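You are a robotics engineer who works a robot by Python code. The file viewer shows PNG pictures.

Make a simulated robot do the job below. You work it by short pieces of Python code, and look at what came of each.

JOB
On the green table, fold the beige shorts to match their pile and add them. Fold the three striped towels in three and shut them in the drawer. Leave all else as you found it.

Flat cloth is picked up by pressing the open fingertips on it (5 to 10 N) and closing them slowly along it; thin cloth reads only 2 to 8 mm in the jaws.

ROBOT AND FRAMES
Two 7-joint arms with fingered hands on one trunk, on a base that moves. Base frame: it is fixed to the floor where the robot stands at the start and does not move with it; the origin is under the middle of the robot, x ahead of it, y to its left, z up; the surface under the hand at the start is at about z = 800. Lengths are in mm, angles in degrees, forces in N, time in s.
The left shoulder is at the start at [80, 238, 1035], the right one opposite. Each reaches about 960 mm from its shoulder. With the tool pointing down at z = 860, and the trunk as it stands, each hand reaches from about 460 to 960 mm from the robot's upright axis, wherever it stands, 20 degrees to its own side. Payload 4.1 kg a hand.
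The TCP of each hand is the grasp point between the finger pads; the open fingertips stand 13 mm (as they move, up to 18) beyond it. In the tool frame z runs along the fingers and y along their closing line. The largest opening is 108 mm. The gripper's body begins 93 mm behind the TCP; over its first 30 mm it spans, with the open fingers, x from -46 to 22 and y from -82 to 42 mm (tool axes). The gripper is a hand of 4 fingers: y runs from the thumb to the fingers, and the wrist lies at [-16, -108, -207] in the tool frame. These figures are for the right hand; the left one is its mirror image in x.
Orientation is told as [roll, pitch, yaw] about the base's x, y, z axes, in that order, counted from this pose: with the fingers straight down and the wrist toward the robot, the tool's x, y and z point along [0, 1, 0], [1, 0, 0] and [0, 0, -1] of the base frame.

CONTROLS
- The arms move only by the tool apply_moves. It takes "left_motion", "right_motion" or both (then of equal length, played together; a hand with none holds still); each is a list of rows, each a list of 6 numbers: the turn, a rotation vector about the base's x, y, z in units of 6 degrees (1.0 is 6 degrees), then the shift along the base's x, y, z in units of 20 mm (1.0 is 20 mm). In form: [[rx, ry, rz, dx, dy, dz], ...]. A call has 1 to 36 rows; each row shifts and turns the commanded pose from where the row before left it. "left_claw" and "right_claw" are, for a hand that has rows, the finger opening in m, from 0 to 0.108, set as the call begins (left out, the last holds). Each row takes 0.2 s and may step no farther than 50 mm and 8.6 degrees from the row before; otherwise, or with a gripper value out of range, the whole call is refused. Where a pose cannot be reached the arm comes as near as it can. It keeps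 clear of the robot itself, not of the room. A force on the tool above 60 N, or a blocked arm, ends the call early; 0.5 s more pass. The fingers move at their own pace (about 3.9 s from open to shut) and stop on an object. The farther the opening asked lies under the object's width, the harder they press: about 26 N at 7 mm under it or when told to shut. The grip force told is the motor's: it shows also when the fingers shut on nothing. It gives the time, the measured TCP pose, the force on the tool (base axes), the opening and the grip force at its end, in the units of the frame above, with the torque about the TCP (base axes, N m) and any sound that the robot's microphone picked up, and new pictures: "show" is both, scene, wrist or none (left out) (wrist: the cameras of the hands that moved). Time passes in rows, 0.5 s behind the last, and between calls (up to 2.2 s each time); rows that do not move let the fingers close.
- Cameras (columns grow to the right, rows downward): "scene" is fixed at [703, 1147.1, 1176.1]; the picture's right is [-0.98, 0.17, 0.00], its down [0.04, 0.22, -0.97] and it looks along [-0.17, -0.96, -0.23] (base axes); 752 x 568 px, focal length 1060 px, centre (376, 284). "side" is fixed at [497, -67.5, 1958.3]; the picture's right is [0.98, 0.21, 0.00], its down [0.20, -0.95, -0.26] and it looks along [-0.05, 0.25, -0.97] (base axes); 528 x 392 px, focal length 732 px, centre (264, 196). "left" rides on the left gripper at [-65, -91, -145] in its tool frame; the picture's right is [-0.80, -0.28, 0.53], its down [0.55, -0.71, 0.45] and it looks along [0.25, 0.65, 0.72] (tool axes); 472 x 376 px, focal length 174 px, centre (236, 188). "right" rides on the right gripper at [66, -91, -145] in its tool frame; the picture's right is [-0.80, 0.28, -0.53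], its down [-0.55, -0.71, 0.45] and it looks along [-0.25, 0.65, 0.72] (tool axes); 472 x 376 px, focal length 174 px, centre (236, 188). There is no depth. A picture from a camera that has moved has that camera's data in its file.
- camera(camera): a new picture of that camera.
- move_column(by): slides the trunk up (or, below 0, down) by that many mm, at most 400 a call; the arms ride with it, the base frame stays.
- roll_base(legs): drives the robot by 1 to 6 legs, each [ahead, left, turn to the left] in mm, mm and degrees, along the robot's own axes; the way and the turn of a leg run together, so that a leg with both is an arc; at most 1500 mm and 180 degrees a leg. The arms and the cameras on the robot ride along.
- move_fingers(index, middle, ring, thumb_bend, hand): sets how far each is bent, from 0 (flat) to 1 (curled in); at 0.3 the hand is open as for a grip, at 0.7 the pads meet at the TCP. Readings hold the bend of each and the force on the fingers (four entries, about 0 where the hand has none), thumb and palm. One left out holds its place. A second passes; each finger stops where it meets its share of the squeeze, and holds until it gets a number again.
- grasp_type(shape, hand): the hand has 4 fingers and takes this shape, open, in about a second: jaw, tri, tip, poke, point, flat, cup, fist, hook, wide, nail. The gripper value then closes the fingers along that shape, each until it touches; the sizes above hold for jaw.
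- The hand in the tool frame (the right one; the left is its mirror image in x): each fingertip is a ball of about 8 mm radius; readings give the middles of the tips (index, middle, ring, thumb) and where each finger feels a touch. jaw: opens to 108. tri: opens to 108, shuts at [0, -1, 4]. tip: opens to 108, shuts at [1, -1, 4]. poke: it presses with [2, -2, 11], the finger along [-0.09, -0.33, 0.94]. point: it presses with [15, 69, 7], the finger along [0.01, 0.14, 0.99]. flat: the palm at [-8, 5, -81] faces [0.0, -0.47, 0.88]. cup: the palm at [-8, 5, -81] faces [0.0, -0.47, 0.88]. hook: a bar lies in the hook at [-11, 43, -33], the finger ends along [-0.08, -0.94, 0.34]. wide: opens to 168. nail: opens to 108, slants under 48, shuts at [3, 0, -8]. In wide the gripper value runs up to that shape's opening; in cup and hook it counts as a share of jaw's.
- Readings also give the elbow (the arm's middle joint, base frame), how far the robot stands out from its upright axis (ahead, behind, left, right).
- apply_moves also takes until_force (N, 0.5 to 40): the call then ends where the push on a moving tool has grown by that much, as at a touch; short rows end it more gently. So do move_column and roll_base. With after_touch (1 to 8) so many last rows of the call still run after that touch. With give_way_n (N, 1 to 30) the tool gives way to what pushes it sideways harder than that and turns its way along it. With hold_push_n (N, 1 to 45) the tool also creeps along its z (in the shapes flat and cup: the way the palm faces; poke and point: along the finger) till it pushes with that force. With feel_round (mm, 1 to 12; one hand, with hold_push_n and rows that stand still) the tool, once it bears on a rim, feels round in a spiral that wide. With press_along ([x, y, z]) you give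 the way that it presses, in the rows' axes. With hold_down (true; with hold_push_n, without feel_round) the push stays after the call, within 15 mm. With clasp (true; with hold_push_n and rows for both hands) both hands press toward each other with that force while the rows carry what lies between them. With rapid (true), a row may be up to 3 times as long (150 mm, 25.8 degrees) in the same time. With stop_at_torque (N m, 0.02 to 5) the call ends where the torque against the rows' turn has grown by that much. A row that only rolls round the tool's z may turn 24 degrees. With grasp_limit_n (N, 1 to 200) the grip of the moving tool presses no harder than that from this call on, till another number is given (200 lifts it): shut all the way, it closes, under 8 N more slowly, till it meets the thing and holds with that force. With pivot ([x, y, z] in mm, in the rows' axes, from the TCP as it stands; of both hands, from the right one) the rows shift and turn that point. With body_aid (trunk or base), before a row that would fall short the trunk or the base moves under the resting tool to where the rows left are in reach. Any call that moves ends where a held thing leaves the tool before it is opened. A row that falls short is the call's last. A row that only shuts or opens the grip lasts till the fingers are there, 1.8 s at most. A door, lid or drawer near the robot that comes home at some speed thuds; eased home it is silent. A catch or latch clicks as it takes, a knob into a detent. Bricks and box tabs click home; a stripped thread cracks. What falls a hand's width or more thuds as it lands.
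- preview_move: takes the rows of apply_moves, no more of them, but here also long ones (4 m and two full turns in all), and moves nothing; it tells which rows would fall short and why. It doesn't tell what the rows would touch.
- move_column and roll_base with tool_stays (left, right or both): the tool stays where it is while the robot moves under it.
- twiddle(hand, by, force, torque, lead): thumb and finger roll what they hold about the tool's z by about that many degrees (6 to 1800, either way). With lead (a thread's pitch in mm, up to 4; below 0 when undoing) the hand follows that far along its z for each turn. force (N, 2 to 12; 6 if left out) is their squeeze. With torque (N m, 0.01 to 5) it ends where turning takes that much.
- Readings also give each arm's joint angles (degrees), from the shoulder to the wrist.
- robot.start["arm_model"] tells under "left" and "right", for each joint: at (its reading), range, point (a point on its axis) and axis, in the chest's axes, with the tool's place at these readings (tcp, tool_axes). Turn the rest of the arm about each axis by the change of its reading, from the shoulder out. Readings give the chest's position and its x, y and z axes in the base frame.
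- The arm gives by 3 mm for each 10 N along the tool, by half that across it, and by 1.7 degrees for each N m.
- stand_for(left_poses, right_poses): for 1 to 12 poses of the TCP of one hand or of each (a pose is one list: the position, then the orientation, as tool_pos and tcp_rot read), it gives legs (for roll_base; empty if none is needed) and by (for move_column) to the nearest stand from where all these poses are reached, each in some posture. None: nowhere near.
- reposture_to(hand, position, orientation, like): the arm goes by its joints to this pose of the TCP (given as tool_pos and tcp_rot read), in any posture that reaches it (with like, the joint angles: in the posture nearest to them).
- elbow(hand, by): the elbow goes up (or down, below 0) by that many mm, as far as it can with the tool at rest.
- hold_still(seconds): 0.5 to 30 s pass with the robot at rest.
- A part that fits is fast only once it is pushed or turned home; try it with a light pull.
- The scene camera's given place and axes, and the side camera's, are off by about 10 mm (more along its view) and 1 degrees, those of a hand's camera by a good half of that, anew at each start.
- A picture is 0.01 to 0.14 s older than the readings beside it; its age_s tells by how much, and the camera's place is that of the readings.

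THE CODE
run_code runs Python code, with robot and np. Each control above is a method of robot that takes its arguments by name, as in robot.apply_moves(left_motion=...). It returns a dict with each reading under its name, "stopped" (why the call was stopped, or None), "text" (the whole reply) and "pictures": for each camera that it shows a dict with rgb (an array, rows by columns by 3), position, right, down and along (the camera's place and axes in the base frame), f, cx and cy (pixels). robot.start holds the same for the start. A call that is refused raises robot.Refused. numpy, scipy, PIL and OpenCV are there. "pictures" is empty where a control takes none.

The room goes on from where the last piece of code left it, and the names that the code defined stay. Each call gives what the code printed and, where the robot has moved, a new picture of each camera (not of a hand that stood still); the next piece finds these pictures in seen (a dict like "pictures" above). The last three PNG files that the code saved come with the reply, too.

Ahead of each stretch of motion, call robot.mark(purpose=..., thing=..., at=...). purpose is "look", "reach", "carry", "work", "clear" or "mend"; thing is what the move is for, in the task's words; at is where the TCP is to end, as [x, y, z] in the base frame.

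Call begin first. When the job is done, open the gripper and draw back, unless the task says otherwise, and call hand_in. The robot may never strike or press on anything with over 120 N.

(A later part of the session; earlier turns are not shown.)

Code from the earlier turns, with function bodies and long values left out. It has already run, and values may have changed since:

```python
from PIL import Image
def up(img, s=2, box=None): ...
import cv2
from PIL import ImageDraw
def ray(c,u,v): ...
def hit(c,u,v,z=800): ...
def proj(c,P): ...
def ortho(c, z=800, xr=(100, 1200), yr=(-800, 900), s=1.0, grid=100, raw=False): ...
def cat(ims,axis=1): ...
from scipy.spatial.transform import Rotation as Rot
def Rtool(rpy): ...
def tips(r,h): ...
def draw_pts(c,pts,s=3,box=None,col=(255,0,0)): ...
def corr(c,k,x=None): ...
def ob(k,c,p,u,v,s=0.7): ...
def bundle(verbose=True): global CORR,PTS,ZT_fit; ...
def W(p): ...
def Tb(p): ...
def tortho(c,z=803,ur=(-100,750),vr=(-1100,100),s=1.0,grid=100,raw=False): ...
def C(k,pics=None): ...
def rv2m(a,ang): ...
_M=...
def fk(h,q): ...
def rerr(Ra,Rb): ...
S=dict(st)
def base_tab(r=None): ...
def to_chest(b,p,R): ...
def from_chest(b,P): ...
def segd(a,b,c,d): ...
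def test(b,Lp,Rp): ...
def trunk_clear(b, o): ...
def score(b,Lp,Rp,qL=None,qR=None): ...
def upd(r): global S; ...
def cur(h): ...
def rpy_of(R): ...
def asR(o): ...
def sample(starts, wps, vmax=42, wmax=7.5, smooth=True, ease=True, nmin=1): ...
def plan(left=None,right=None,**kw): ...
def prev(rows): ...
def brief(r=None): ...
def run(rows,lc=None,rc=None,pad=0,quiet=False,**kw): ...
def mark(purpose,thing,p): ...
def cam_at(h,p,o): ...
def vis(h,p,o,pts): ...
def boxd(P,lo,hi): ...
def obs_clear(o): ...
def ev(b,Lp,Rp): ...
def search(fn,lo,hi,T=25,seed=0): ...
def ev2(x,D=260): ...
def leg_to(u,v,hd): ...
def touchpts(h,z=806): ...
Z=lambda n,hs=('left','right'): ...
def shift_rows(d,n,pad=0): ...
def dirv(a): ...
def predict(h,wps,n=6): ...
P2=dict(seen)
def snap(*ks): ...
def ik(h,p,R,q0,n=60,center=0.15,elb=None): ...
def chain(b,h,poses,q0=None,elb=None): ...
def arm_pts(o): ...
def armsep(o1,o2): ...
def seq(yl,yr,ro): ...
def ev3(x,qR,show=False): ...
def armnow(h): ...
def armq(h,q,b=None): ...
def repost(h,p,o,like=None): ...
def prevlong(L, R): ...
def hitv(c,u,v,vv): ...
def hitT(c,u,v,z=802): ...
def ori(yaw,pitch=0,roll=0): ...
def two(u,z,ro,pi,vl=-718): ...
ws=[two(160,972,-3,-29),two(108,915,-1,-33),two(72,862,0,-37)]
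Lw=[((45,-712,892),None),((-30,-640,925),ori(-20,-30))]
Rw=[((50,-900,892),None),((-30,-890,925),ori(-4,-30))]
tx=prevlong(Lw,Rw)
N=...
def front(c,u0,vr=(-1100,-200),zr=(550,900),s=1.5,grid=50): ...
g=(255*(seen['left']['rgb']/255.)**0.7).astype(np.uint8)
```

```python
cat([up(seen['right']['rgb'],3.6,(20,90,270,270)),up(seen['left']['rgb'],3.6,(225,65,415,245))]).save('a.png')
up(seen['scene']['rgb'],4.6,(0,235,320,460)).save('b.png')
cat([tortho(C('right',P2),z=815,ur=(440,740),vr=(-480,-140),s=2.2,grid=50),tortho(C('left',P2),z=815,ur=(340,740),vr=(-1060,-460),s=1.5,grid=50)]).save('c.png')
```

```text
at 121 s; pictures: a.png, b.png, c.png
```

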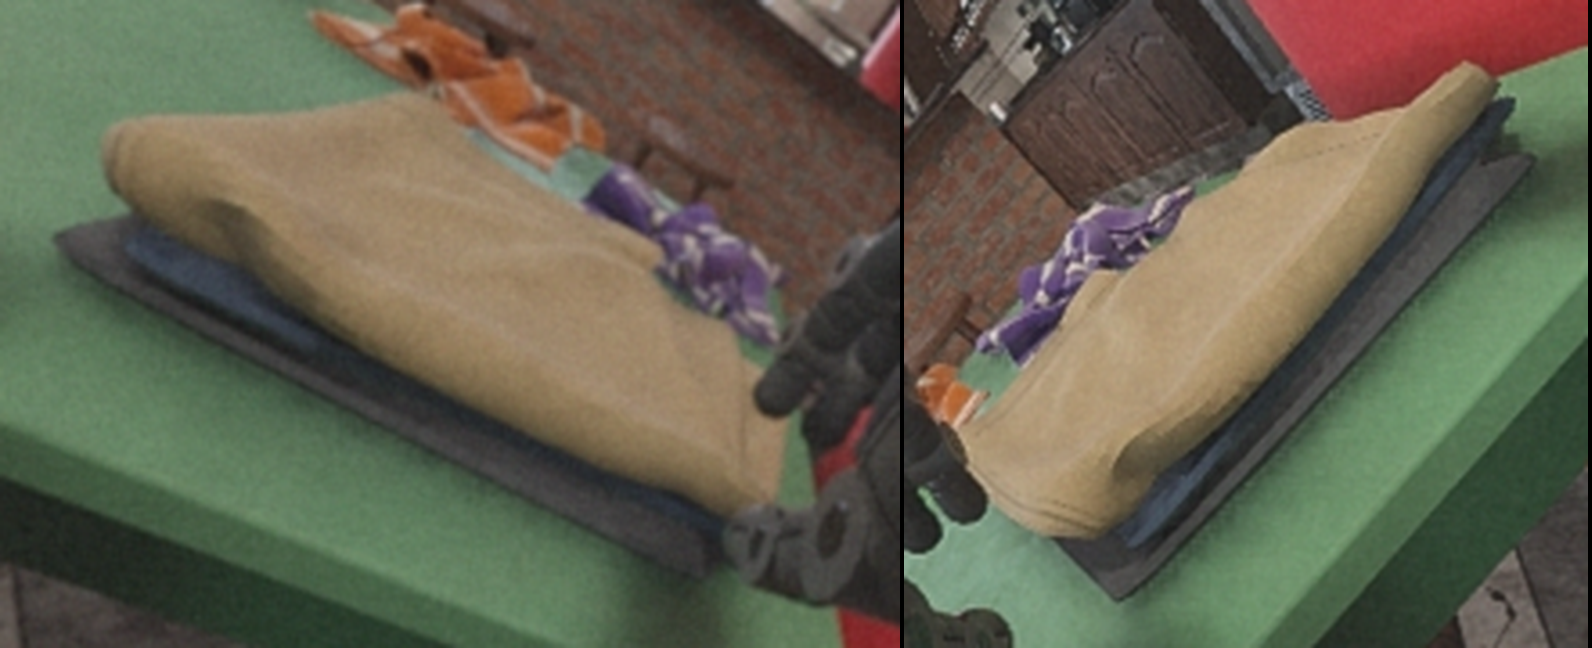

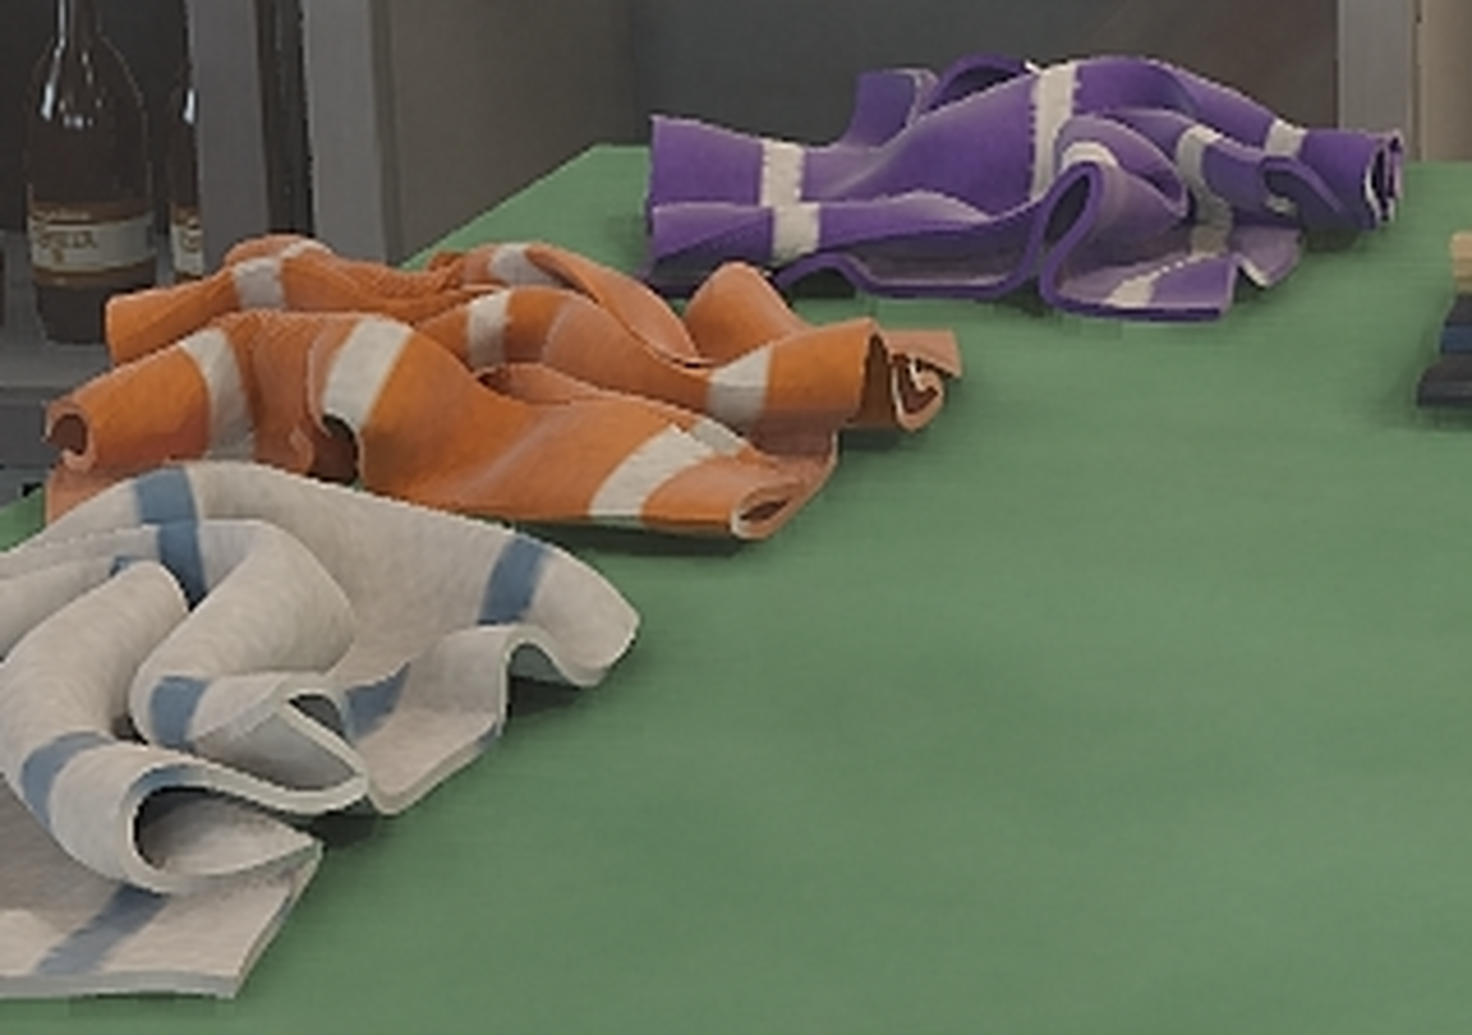

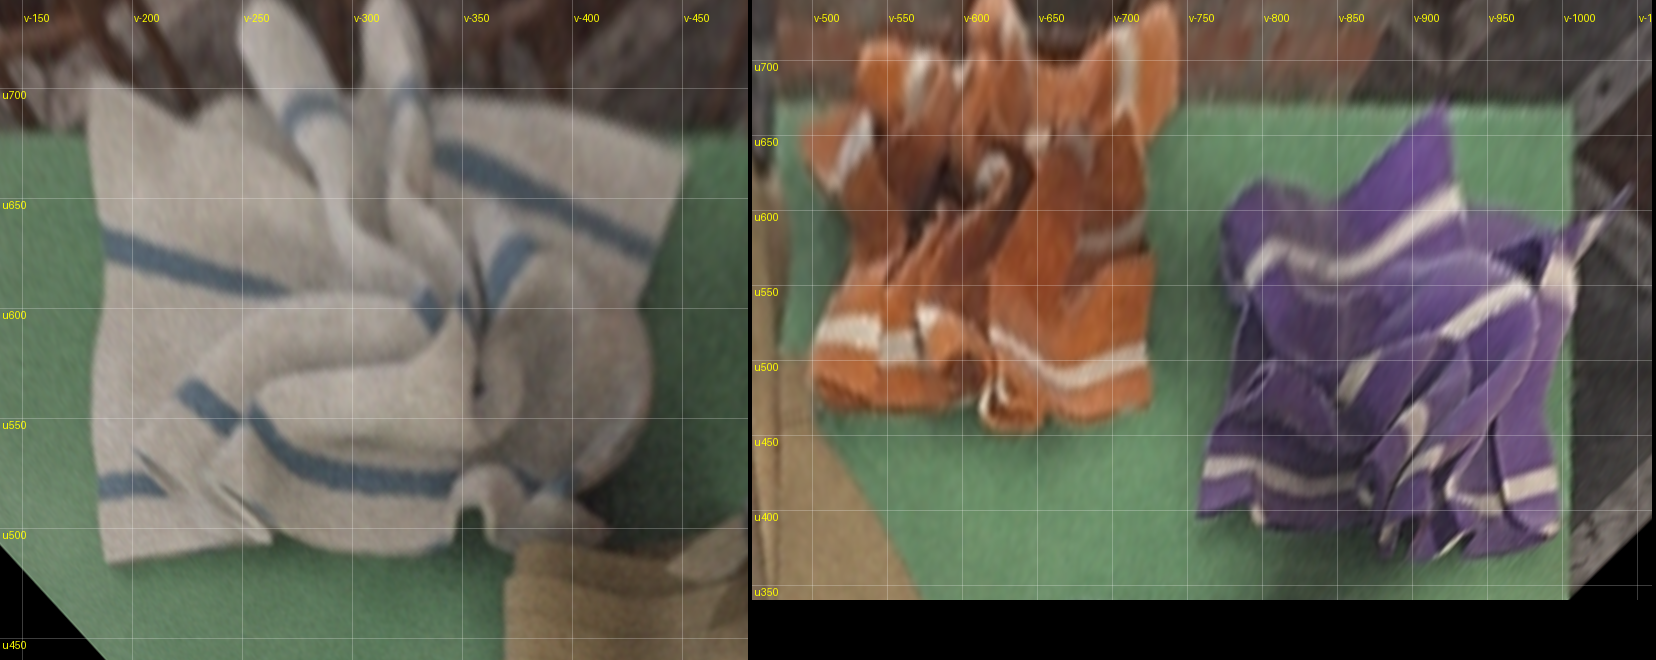

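```python
def margin(h,o): return np.min(np.minimum(o[0]-_M[h]['rg'][:,0],_M[h]['rg'][:,1]-o[0]))
def body_clear(b,o):
    P=arm_pts(o)[7:]; Rb=Rot.from_euler('z',b[2],degrees=True).as_matrix(); Q=(np.vstack([P,o[3]])-[b[0],b[1],0])@Rb
    return min(boxd(Q,(-130,-150,b[3]-215),(95,150,b[3]+150)).min(),boxd(Q,(-240,-110,0),(-35,110,1500)).min())
def evd(x,h,show=False):
    Pp=[((u,-512,714),(0,x[4],0)) for u in(15,-160,-340)]
    X=chain(x[:4],h,Pp,np.array([10,30,-30,90,0,-20,40.]),(0,(1 if h=='left' else -1)*np.cos(np.radians(x[5])),np.sin(np.radians(x[5]))))
    e=max(o[1] for o in X); mg=min(margin(h,o) for o in X); el=min(o[0][3] for o in X); bc=min(body_clear(x[:4],o) for o in X)
    if show:
        for o in X: print(o[0].round(),o[2][3].round(),o[2][5].round())
    return min(mg/10,(el-15)/15,(bc-70)/30,2)-e/5+x[0]/600+x[3]/600-abs(x[1]+465)/600-abs(x[2]+10)/60,(round(e),round(mg),round(el),round(bc))
for h in('left','right'):
    rr=search(lambda x:evd(x,h),(-850,-800,-25,950,-80,-80),(-560,-250,25,1300,-70,20),T=15); evd(rr[0][1],h,True)
```

```text
2.77 [-715. -463.  -10. 1180.  -78.   17.] (0, 23, 51, 132)
2.77 [-717. -461.  -10. 1185.  -78.   15.] (0, 23, 48, 133)
2.77 [-720. -467.  -10. 1184.  -78.   17.] (0, 23, 49, 136)
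2.76 [-714. -464.  -11. 1184.  -78.   20.] (0, 23, 51, 130)
[ 35.   6. -68.  51.  96.  81. -54.] [-373. -289.  873.] [-210. -496.  652.]
[ 18.  13. -73.  82.  85.  89. -73.] [-467. -209.  822.] [-385. -496.  652.]
[ -3.  12. -78.  92.  65.  92. -80.] [-607. -189.  800.] [-565. -496.  652.]
2.87 [-560. -250.  -10. 1300.  -71.   13.] (0, 24, 56, 131)
2.87 [-561. -250.  -10. 1300.  -71.   15.] (0, 24, 55, 131)
2.87 [-560. -250.  -10. 1300.  -70.   14.] (0, 24, 57, 131)
2.87 [-560. -250.  -11. 1300.  -70.   13.] (0, 24, 57, 132)
[ 22.  20. -78.  56.  82.  75. -32.] [-392. -618.  963.] [-216. -528.  681.]
[  6.  32. -79.  79.  73.  82. -42.] [-519. -679.  962.] [-391. -528.  681.]
[-12.  36. -80.  82.  59.  91. -42.] [-642. -681.  980.] [-571. -528.  681.]
at 121 s; pictures: none, as the robot has not moved
```

```python
for x in [(-590,-270,-10,1240,-80,10),(-600,-300,-10,1220,-80,10),(-600,-300,-10,1220,-80,-30)]: print(x,evd(np.array(x,float),'right'))
mark('reach','drawer handle',(15,-512,714))
l=leg_to(-595,-290,-10); print(l)
r=upd(robot.roll_base(legs=[l])); brief(r)
```

```text
(-590, -270, -10, 1240, -80, 10) (np.float64(2.6358305185665007), (0, 21, 57, 126))
(-600, -300, -10, 1220, -80, 10) (np.float64(2.0783421586419935), (0, 24, 63, 110))
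(-600, -300, -10, 1220, -80, -30) (np.float64(2.0678530135796165), (0, 25, 62, 109))
[-249.1, 133.7, 0.0]
t=124.0 stop=None
 left: p=[-249.0, -465.3, 925.4] rpy=[11.2, -28.5, -22.8] F=[0.6, 0.3, -0.3] w=26.0 gf=0.1 ff=[0.0, 0.0, 0.1, 0.0, 0.1, 0.0] elb=[-340.0, -93.0, 1028.0] q=[23, 5, -97, 99, -45, -99, 84]
 right: p=[-248.6, -715.6, 924.9] rpy=[2.4, -29.8, -4.7] F=[-0.2, 0.4, -0.2] w=27.0 gf=0.0 ff=[0.1, 0.0, 0.1, 0.0, 0.0, 0.0] elb=[-779.0, -690.0, 1103.0] q=[-32, 33, -12, 120, -9, -16, 37]
 base=[-592.2, -289.5, -10.0, 1385.0]
 stops so far: 1
at 124 s; pictures: scene, right, left, side
```

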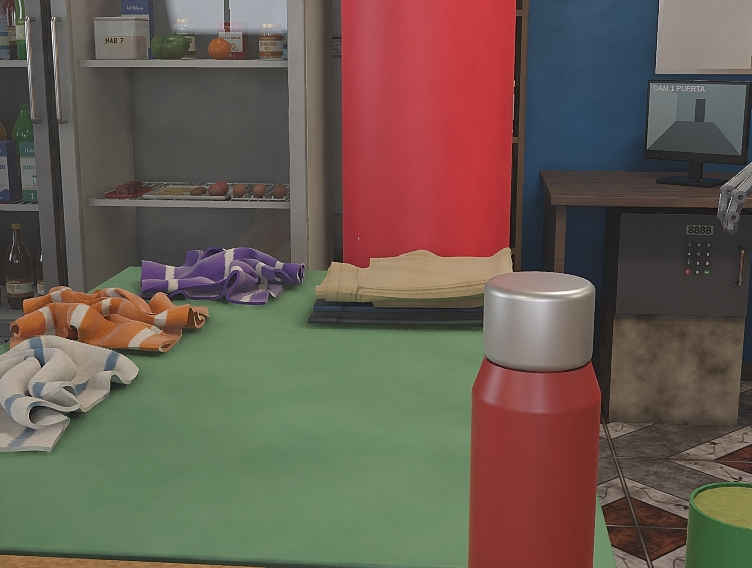

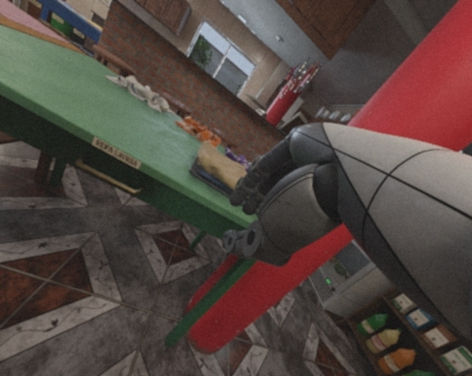

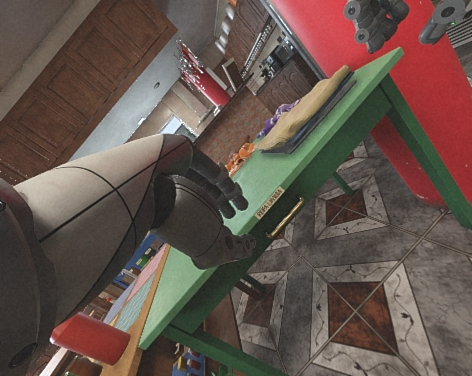

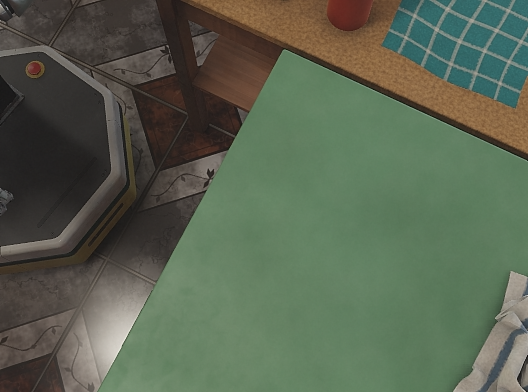

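```python
P4=dict(seen)
cat([front(C('left'),44,vr=(-1050,50),zr=(600,850),s=1.3),front(C('right'),44,vr=(-1050,50),zr=(600,850),s=1.3)],0).save('a.png')
r=upd(robot.move_column(by=-145,tool_stays='left')); 
Lw=[((-200,-330,950),ori(-10,-20)),((-150,-230,960),ori(0,-10))]
Rw=[((-170,-600,740),(0,-60,0)),((-70,-512,716),(0,-80,0))]
tx=prevlong(Lw,Rw); print(tx); o=predict('right',Rw); ol=predict('left',Lw)
if 'short' not in tx: r=run(plan(Lw,Rw),rc=34,lc=44)
```

```text
every row is in reach
right (-170, -600, 740) err 0 elbow [-684. -516.  906.] wrist [-403. -616.  750.] obs 514 q [-23.   2.  -9.  86. -14.  33.  12.]
right (-70, -512, 716) err 0 elbow [-521. -497.  892.] wrist [-293. -528.  645.] obs 538 q [  1.  -6. -12.  46.  -0.  69.  -6.]
left (-200, -330, 950) err 0 elbow [-410.  -42.  896.] wrist [-368. -295. 1109.] obs 261 q [   8.   10.  -70.  133.  -45. -104.   52.]
left (-150, -230, 960) err 0 elbow [-444.  -58.  890.] wrist [-293. -214. 1145.] obs 294 q [   2.    5.  -44.  141.  -33. -106.   37.]
t=129.2 stop=None
 left: p=[-149.2, -229.8, 958.0] rpy=[0.1, -10.1, 0.1] F=[0.1, 0.0, 2.3] w=41.8 gf=0.1 ff=[0.0, 0.0, 0.0, 0.0, 0.0, 0.0] elb=[-418.0, -27.0, 895.0] q=[5, 11, -47, 142, -31, -108, 44]
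 right: p=[-70.2, -512.2, 715.7] rpy=[0.1, -80.0, 0.0] F=[-0.2, 0.5, 0.3] w=33.8 gf=0.1 ff=[0.1, 0.1, 0.0, 0.0, 0.1, 0.0] elb=[-530.0, -522.0, 890.0] q=[0, -1, -23, 50, 12, 67, -12]
 base=[-592.2, -289.6, -10.0, 1271.6]
 left joints allow a turn about the tool's z of: [10.0, -30.0]
 right joints allow a turn about the tool's z of: [30.0, -340.0]
 stops so far: 1
at 129 s; pictures: scene, right, left, side, a.png
```

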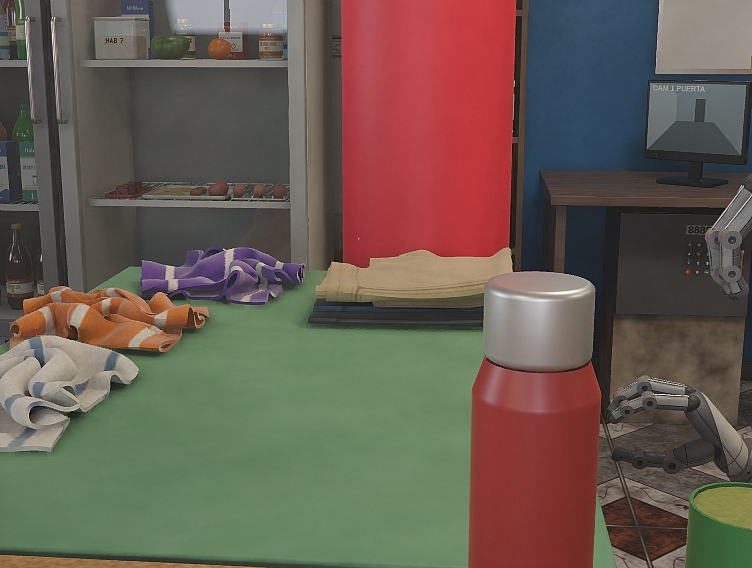

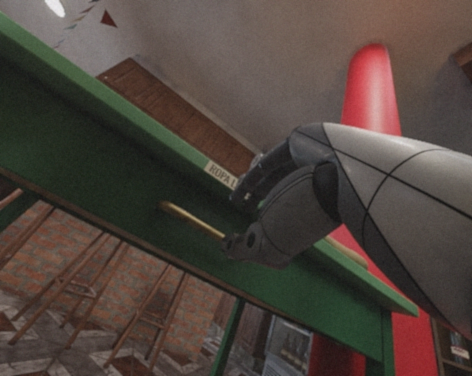

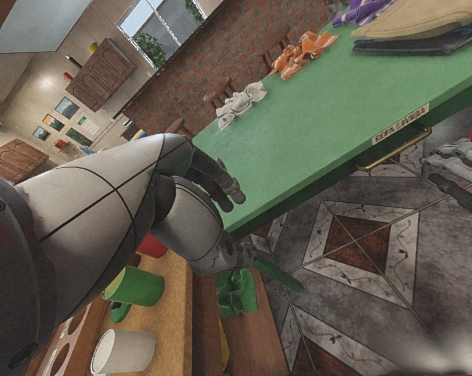

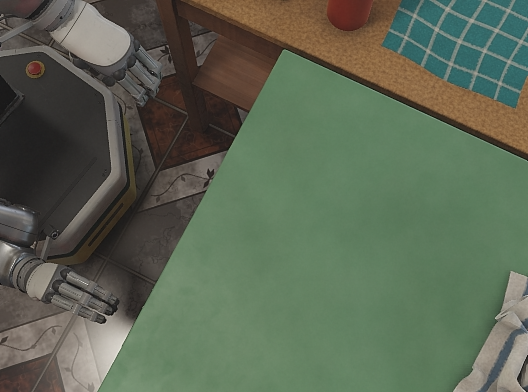

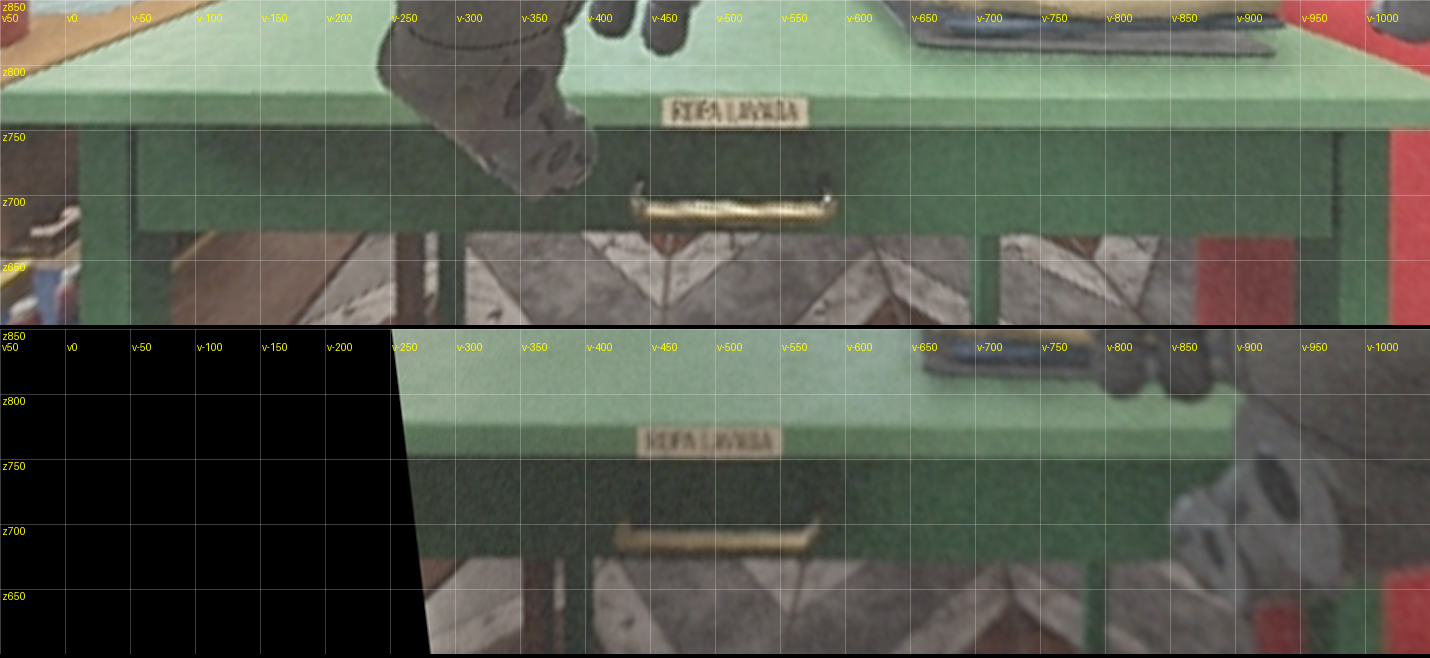

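```python
P5=dict(seen)
def gam(a,g=0.7): return (255*(a/255.)**g).astype(np.uint8)
cat([up(gam(seen['right']['rgb']),7,(140,150,250,260)),up(gam(seen['left']['rgb']),7,(345,95,455,190))]).save('a.png')
cat([front(C('left'),5,vr=(-650,-380),zr=(640,820),s=2.5,grid=20),front(C('right'),5,vr=(-650,-380),zr=(640,820),s=2.5,grid=20)]).save('b.png')
for n,(u,v) in dict(green=(160,290),white=(150,355),edge1=(190,270),edge2=(191,374),bottle=(160,245)).items(): print(n,hitT(C('left'),u,v,800).round())
```

```text
green [-59. 101. 800.]
white [-176.  104.  800.]
edge1 [-53.   1. 800.]
edge2 [-222.   -6.  800.]
bottle [ 85. 133. 800.]
at 129 s; pictures: a.png, b.png
```

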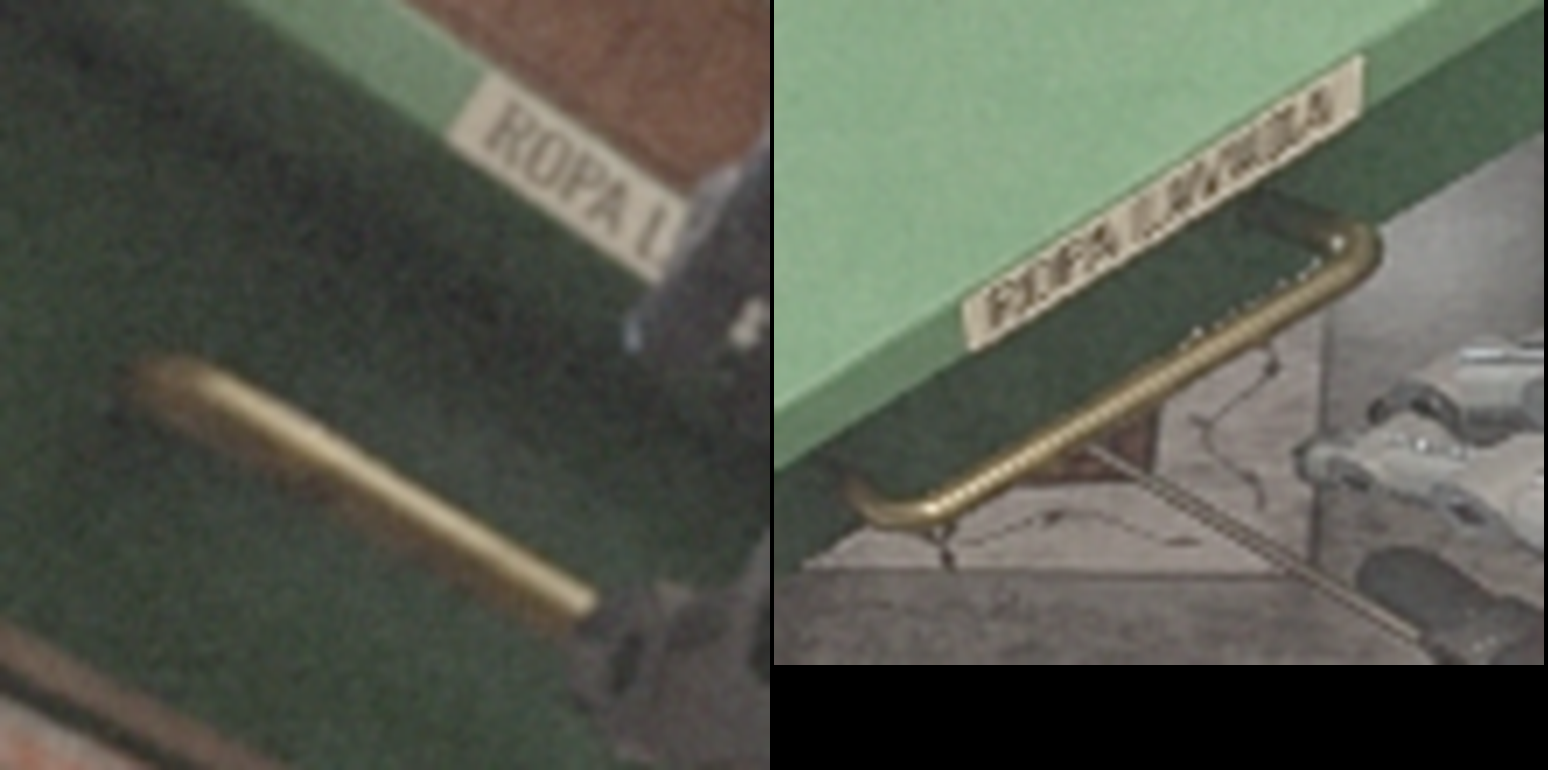

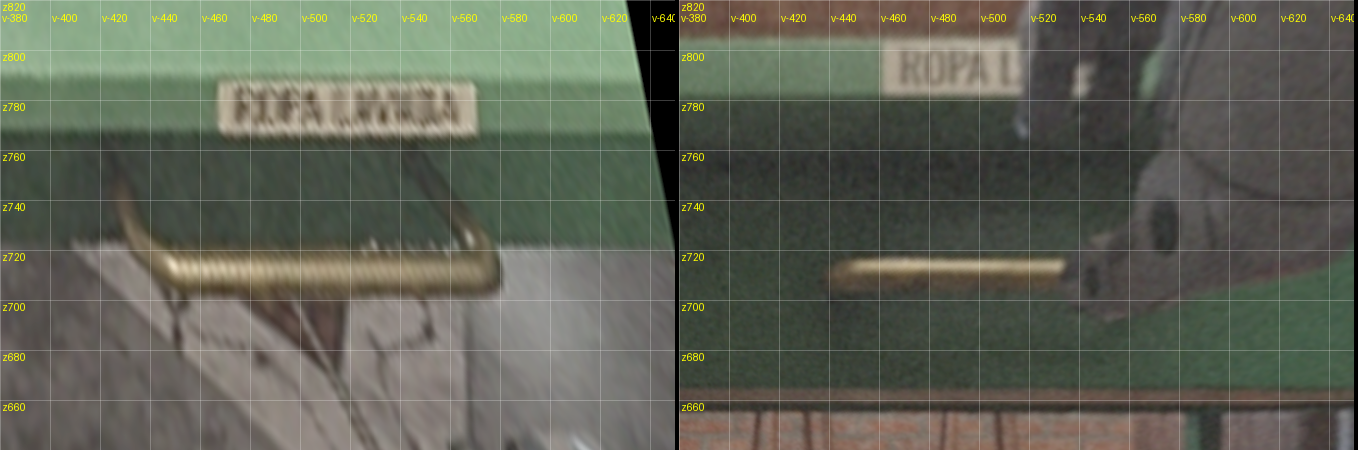

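```python
def obs_clear(o):
    P=arm_pts(o)
    pil=(np.hypot(P[:,0]-185,P[:,1]+1188)-146).min()
    bot=np.hypot(np.maximum(np.hypot(P[:,0]-72,P[:,1]-118)-42,0),np.maximum(P[:,2]-1045,0)).min()
    nb=min(boxd(P[:21],(-420,0,0),(700,900,805)).min(),boxd(P,(-330,90,0),(0,900,925)).min())
    return min(pil,bot,nb)
mark('reach','drawer handle',(15,-503,709))
r=run(plan(right=[((-30,-504,711),None),((15,-503,709),None)],vmax=14),until_force=10)
if not r['stopped']:
    r=run(Z(7,('right',)),rc=0)
    if S['right_grip_width']>2 or True:
        mark('work','pull the drawer open',(-340,-503,709))
        r=run({'right':shift_rows((-120,0,0),10)},give_way_n=8)
```

```text
t=134.0 stop=None
 left: p=[-149.3, -229.9, 958.4] rpy=[0.1, -10.2, 0.1] F=[-0.5, -0.4, 2.5] w=41.8 gf=0.1 ff=[0.0, 0.0, 0.1, 0.1, 0.1, 0.0] elb=[-418.0, -28.0, 895.0] q=[5, 11, -47, 142, -31, -109, 44]
 right: p=[15.5, -501.8, 708.3] rpy=[-0.0, -80.1, 0.0] F=[-0.5, 0.5, -0.1] w=33.8 gf=0.0 ff=[0.0, 0.0, 0.0, 0.0, 0.0, 0.0] elb=[-392.0, -511.0, 927.0] q=[23, -3, -41, 20, 39, 80, -13]
 base=[-592.2, -289.6, -10.0, 1271.2]
 right joints allow a turn about the tool's z of: [20.0, -320.0]
 stops so far: 1
t=137.5 stop=None
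 left: p=[-148.5, -230.0, 958.0] rpy=[0.1, -10.1, 0.1] F=[-0.5, -0.9, 2.3] w=41.8 gf=0.1 ff=[0.1, 0.1, 0.1, 0.0, 0.0, 0.0] elb=[-418.0, -27.0, 895.0] q=[5, 11, -48, 142, -31, -109, 44]
 right: p=[17.8, -502.5, 707.8] rpy=[-0.4, -79.9, 0.4] F=[9.4, 1.0, -2.7] w=0.0 gf=26.0 ff=[12.7, 0.0, 3.1, 0.0, 24.7, 0.1] elb=[-396.0, -514.0, 925.0] q=[22, -3, -40, 22, 37, 79, -14]
 base=[-592.2, -289.6, -10.0, 1271.1]
 left_mean force: [-0.62, -0.5, 2.51]
 right_mean force: [4.72, -0.36, -1.0]
 right_touch: [[10.0, 4.2, -6.0], -, [-27.6, 4.3, -6.3], [2.6, -4.6, -6.3]]
 right joints allow a turn about the tool's z of: [20.0, -320.0]
 stops so far: 1
t=140.0 stop=None
 left: p=[-148.4, -230.2, 957.9] rpy=[0.1, -10.1, 0.1] F=[-0.5, -0.4, 1.7] w=41.8 gf=0.1 ff=[0.1, 0.0, 0.0, 0.1, 0.1, 0.0] elb=[-418.0, -27.0, 895.0] q=[5, 11, -48, 142, -31, -109, 44]
 right: p=[-98.9, -502.7, 707.4] rpy=[-0.5, -79.9, 0.7] F=[16.3, -0.5, -4.2] w=0.4 gf=26.6 ff=[13.4, 5.8, 3.4, 0.0, 25.3, 0.0] elb=[-555.0, -550.0, 888.0] q=[-2, 4, -35, 56, 25, 69, -19]
 base=[-592.2, -289.6, -10.0, 1271.1]
 right_touch: [[6.2, 4.1, -3.4], [-7.0, 1.9, -2.7], [-28.6, 4.9, -5.9], [1.8, -3.2, -6.7]]
 right joints allow a turn about the tool's z of: [60.0, -330.0]
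 stops so far: 1
at 140 s; pictures: scene, right, side
```

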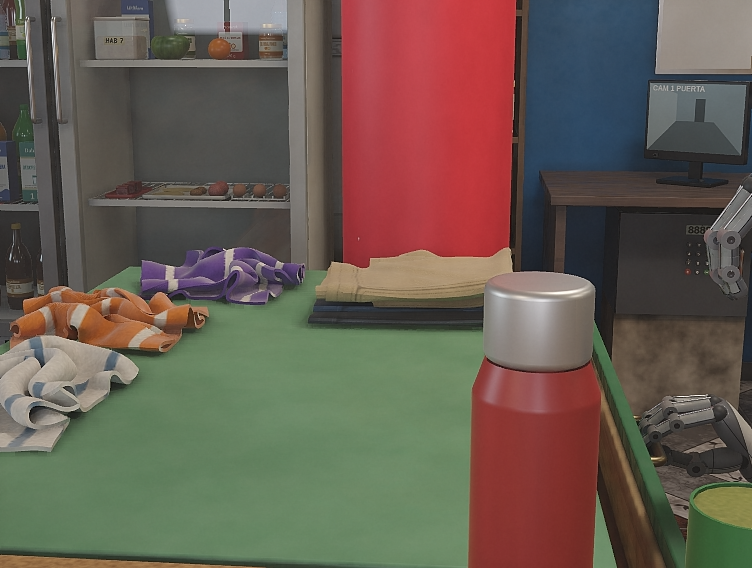

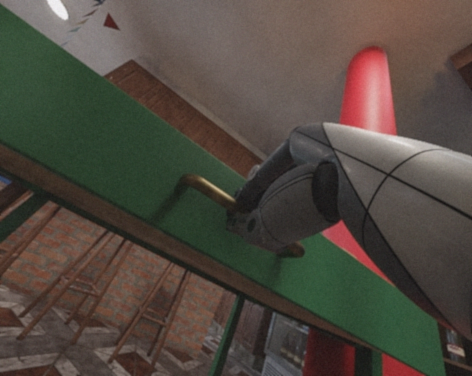

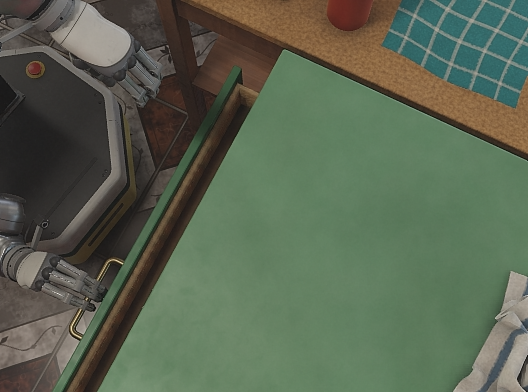

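```python
cs=C('side'); Rb=Rot.from_euler('z',-10,degrees=True).as_matrix()
for z in(280,330): print([((hitT(cs,u,v,z)-[-372.9,-464.9,0])@Rb).round().tolist() for u,v in[(63,196),(20,258)]])
rows=plan(right=[((-322,-503,708),None)],vmax=16); print(prev(rows).split('\n')[0])
r=run(rows,give_way_n=8,until_force=25)
```

```text
[[-48.0, 123.0, 280.0], [-32.0, -49.0, 280.0]]
[[-28.0, 121.0, 330.0], [-13.0, -46.0, 330.0]]
every row is in reach
t=149.5 stop=None
 left: p=[-148.4, -230.2, 957.9] rpy=[0.1, -10.1, 0.1] F=[-0.6, -0.4, 1.7] w=41.8 gf=0.1 ff=[0.1, 0.0, 0.0, 0.0, 0.0, 0.1] elb=[-418.0, -28.0, 895.0] q=[5, 11, -47, 142, -31, -109, 44]
 right: p=[-320.7, -502.6, 707.4] rpy=[-1.0, -79.8, 0.9] F=[17.3, 2.2, -5.6] w=0.4 gf=25.5 ff=[13.1, 5.9, 3.8, 0.1, 26.3, 0.1] elb=[-728.0, -556.0, 922.0] q=[-27, 11, -38, 70, 16, 79, -19]
 base=[-592.1, -289.6, -10.0, 1271.1]
 right_touch: [[5.0, 4.3, -3.5], [-6.3, 2.3, -2.6], [-28.8, 5.8, -6.0], [1.3, -3.7, -6.0]]
 right joints allow a turn about the tool's z of: [60.0, -310.0]
 stops so far: 1
at 149 s; pictures: scene, right, side
```

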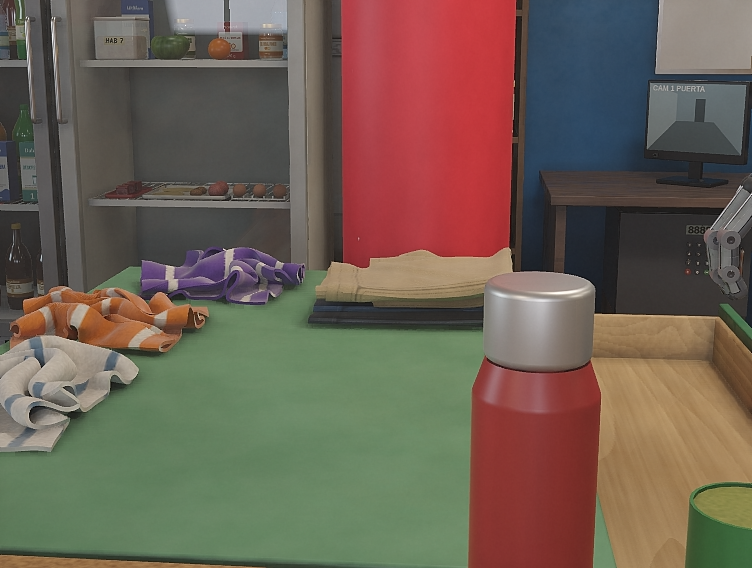

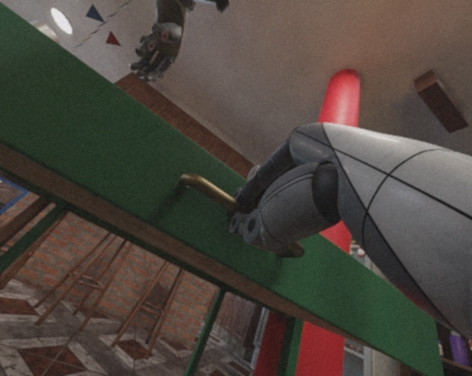

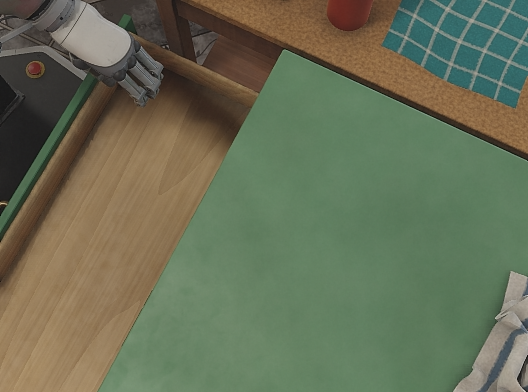

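```python
sc=C('scene'); cs=C('side')
print('floor/right wall',[hitv(sc,u,v,-945).round().tolist() for u,v in[(600,357),(713,360),(716,317),(600,315)]])
print('side', [hitT(cs,u,v,z).round().tolist() for u,v,z in[(140,45,765),(255,96,765),(245,113,685),(116,88,685),(2,280,685),(127,14,772)]])
bn=(-368,-320,0,1160)
def rel_pose(p,o,bn):
    # pose now that rides to (p,o) when the base goes to bn
    b=base_tab(); pc,Rc=to_chest(bn,p,asR(o)); Rb=Rot.from_euler('z',b[2],degrees=True).as_matrix()
    return from_chest(b,pc),Rb@Rc
Lt=rel_pose((430,-190,935),(0,0,0),bn); Rt_=rel_pose((420,-440,935),(0,0,0),bn); print(Lt[0],Rt_[0])
Lw=[((-145,-230,965),None),((-120,-235,990),None),((20,-245,1030),ori(-5,-3)),Lt]
Rw=[((-368,-503,716),None),((-350,-520,860),(0,-55,0)),((-120,-530,1000),(0,-20,-5)),Rt_]
tx=prevlong(Lw,Rw); print(tx); o=predict('right',Rw); ol=predict('left',Lw)
```

```text
floor/right wall [[-95.0, -945.0, 687.0], [-270.0, -945.0, 687.0], [-270.0, -945.0, 757.0], [-92.0, -945.0, 756.0]]
side [[-237.0, -88.0, 765.0], [-11.0, -84.0, 765.0], [-28.0, -93.0, 685.0], [-266.0, -156.0, 685.0], [-268.0, -556.0, 685.0], [-284.0, -48.0, 772.0]]
[ 216.35956912 -300.11634183 1046.1       ] [ 163.09944717 -544.58179831 1046.1       ]
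right hand would fall short: row 3 (row 3: joint 4 at its end (1 is at the shoulder); short by 76.0 mm and 10.0 degrees; another posture of the arm reaches the last pose; with body_aid the robot looks for a place from which the rows are in reach)
right (-368, -503, 716) err 0 elbow [-759. -563.  938.] wrist [-591. -519.  646.] obs 492 q [-31.  14. -41.  72.  17.  82. -20.]
right (-350, -520, 860) err 0 elbow [-885. -538. 1044.] wrist [-582. -536.  890.] obs 519 q [-55.  18. -31. 130.  21.  21. -28.]
right (-120, -530, 1000) err 0 elbow [-498. -466.  900.] wrist [-293. -531. 1158.] obs 481 q [  4. -11. -19. 140. -18. -89.   1.]
right [ 163.09944717 -544.58179831 1046.1       ] err 0 elbow [-228. -536. 1067.] wrist [  54. -542. 1253.] obs 503 q [ 54.  -0.  -3.  76.  -2. -92.  18.]
left (-145, -230, 965) err 0 elbow [-445.  -75.  890.] wrist [-288. -214. 1150.] obs 116 q [   2.    3.  -42.  141.  -34. -105.   33.]
left (-120, -235, 990) err 0 elbow [-425. -128.  897.] wrist [-263. -219. 1175.] obs 158 q [   6.   -5.  -35.  139.  -34. -107.   24.]
left (20, -245, 1030) err 0 elbow [-280. -160.  955.] wrist [ -97. -219. 1231.] obs 219 q [  30.   -5.  -12.  119.  -15. -111.   18.]
left [ 216.35956912 -300.11634183 1046.1       ] err 0 elbow [-155. -162. 1074.] wrist [ 113. -265. 1253.] obs 292 q [ 55.   3.  -7.  75.   2. -91.  21.]
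at 149 s; pictures: scene, side
```

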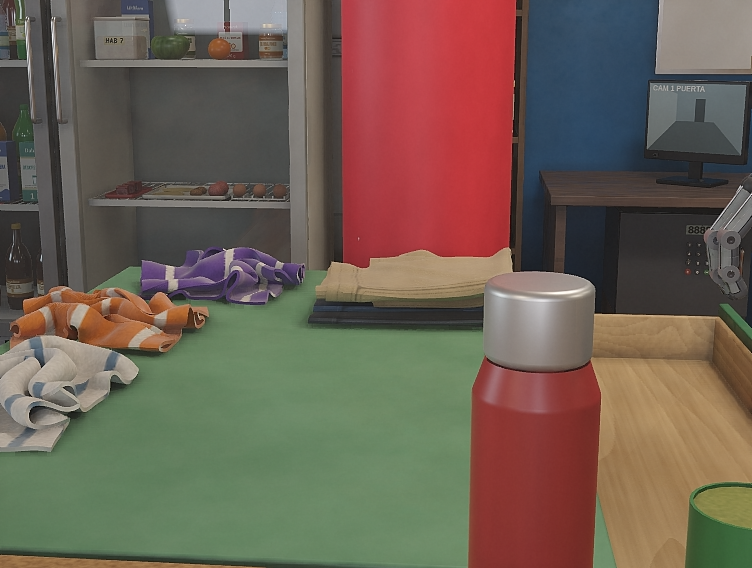

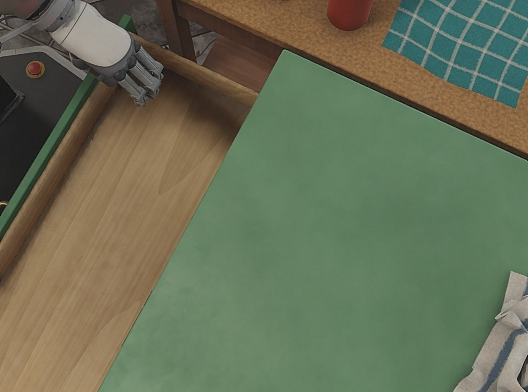

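```python
Rw=[((-368,-503,716),None),((-345,-520,855),(0,-60,0)),((-90,-540,905),(0,-35,-5)),((80,-545,975),(0,-12,-8)),Rt_]
Lw=[((-145,-230,962),None),((-120,-235,975),None),((0,-250,1005),ori(-4,-5)),((130,-280,1030),ori(-8,-2)),Lt]
rows=plan(Lw,Rw); tx=prev(rows).split('\n')[0]; print(len(rows['left']),tx)
if 'short' not in tx:
    mark('clear','let go of the drawer handle',(-368,-503,716))
    r=run(Z(6,('right',)),rc=40,quiet=True)
    mark('reach','white towel, near corners',(470,-400,830))
    r=run(plan(Lw,Rw),quiet=True)
    r=upd(robot.move_column(by=round(1160-base_tab()[3])))
    r=upd(robot.roll_base(legs=[leg_to(*bn[:3])])); brief(r)
```

```text
23 every row is in reach
t=163.3 stop=None
 left: p=[429.3, -188.7, 935.2] rpy=[0.1, -0.1, 0.2] F=[0.5, 1.0, 1.2] w=41.8 gf=0.1 ff=[0.0, 0.0, 0.0, 0.0, 0.0, 0.0] elb=[47.0, -60.0, 971.0] q=[55, 13, -20, 79, 14, -91, 32]
 right: p=[410.4, -442.1, 938.5] rpy=[0.0, -0.2, -0.2] F=[0.7, 0.5, -2.2] w=39.4 gf=0.0 ff=[0.0, 0.0, 0.0, 0.0, 0.0, 0.0] elb=[42.0, -583.0, 961.0] q=[53, 14, -21, 85, 15, -94, 34]
 base=[-369.4, -319.5, -0.1, 1159.4]
 stops so far: 1
at 163 s; pictures: scene, right, left, side
```

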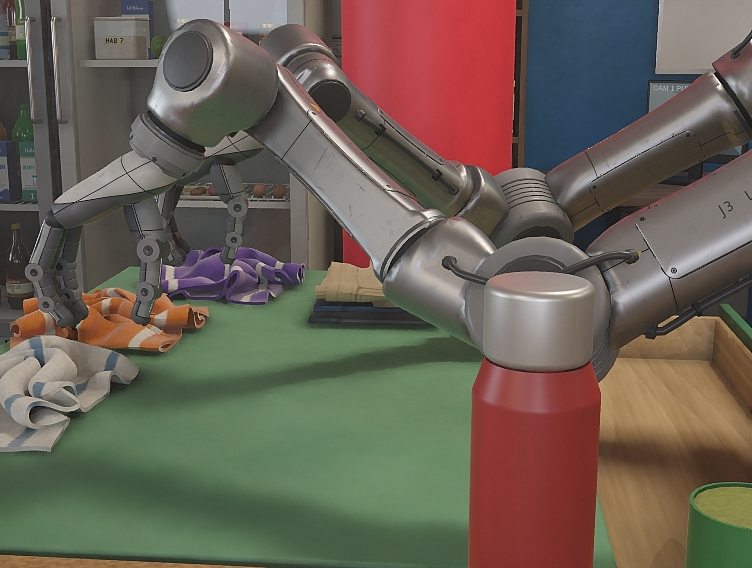

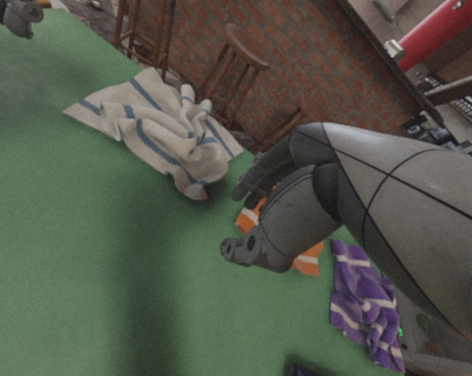

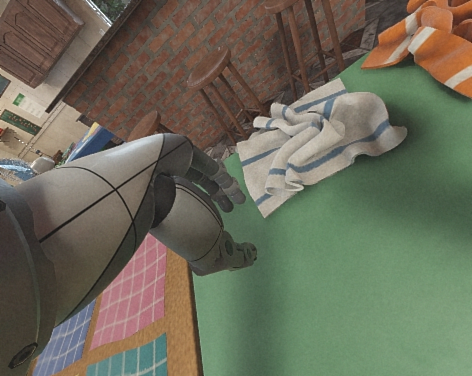

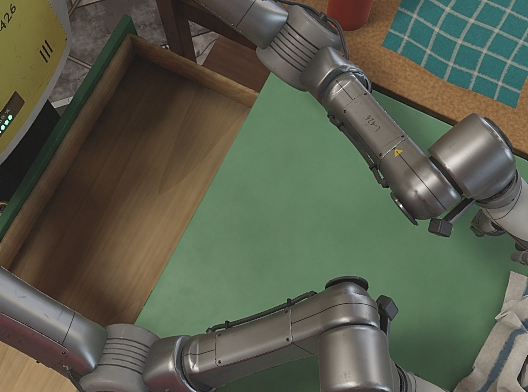

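```python
P6=dict(seen)
cat([up(seen['left']['rgb'],5,(230,70,420,230)),up(seen['right']['rgb'],4.2,(55,55,250,215))],1).save('a.png')
cat([tortho(C('left'),z=805,ur=(420,740),vr=(-480,-150),s=2.2,grid=50),tortho(C('right'),z=805,ur=(420,740),vr=(-480,-150),s=2.2,grid=50)]).save('b.png')
def tri(*obs):
    A=np.zeros((3,3)); b=np.zeros(3); rs=[]
    for c,u,v in obs:
        d=ray(c,u,v); M=np.eye(3)-np.outer(d,d); A+=M; b+=M@c['position']; rs.append((M,c['position']))
    p=np.linalg.solve(A,b); return Tb(p).round(1),[round(float(np.linalg.norm(M@(p-o))),1) for M,o in rs]
```

```text
at 163 s; pictures: a.png, b.png
```

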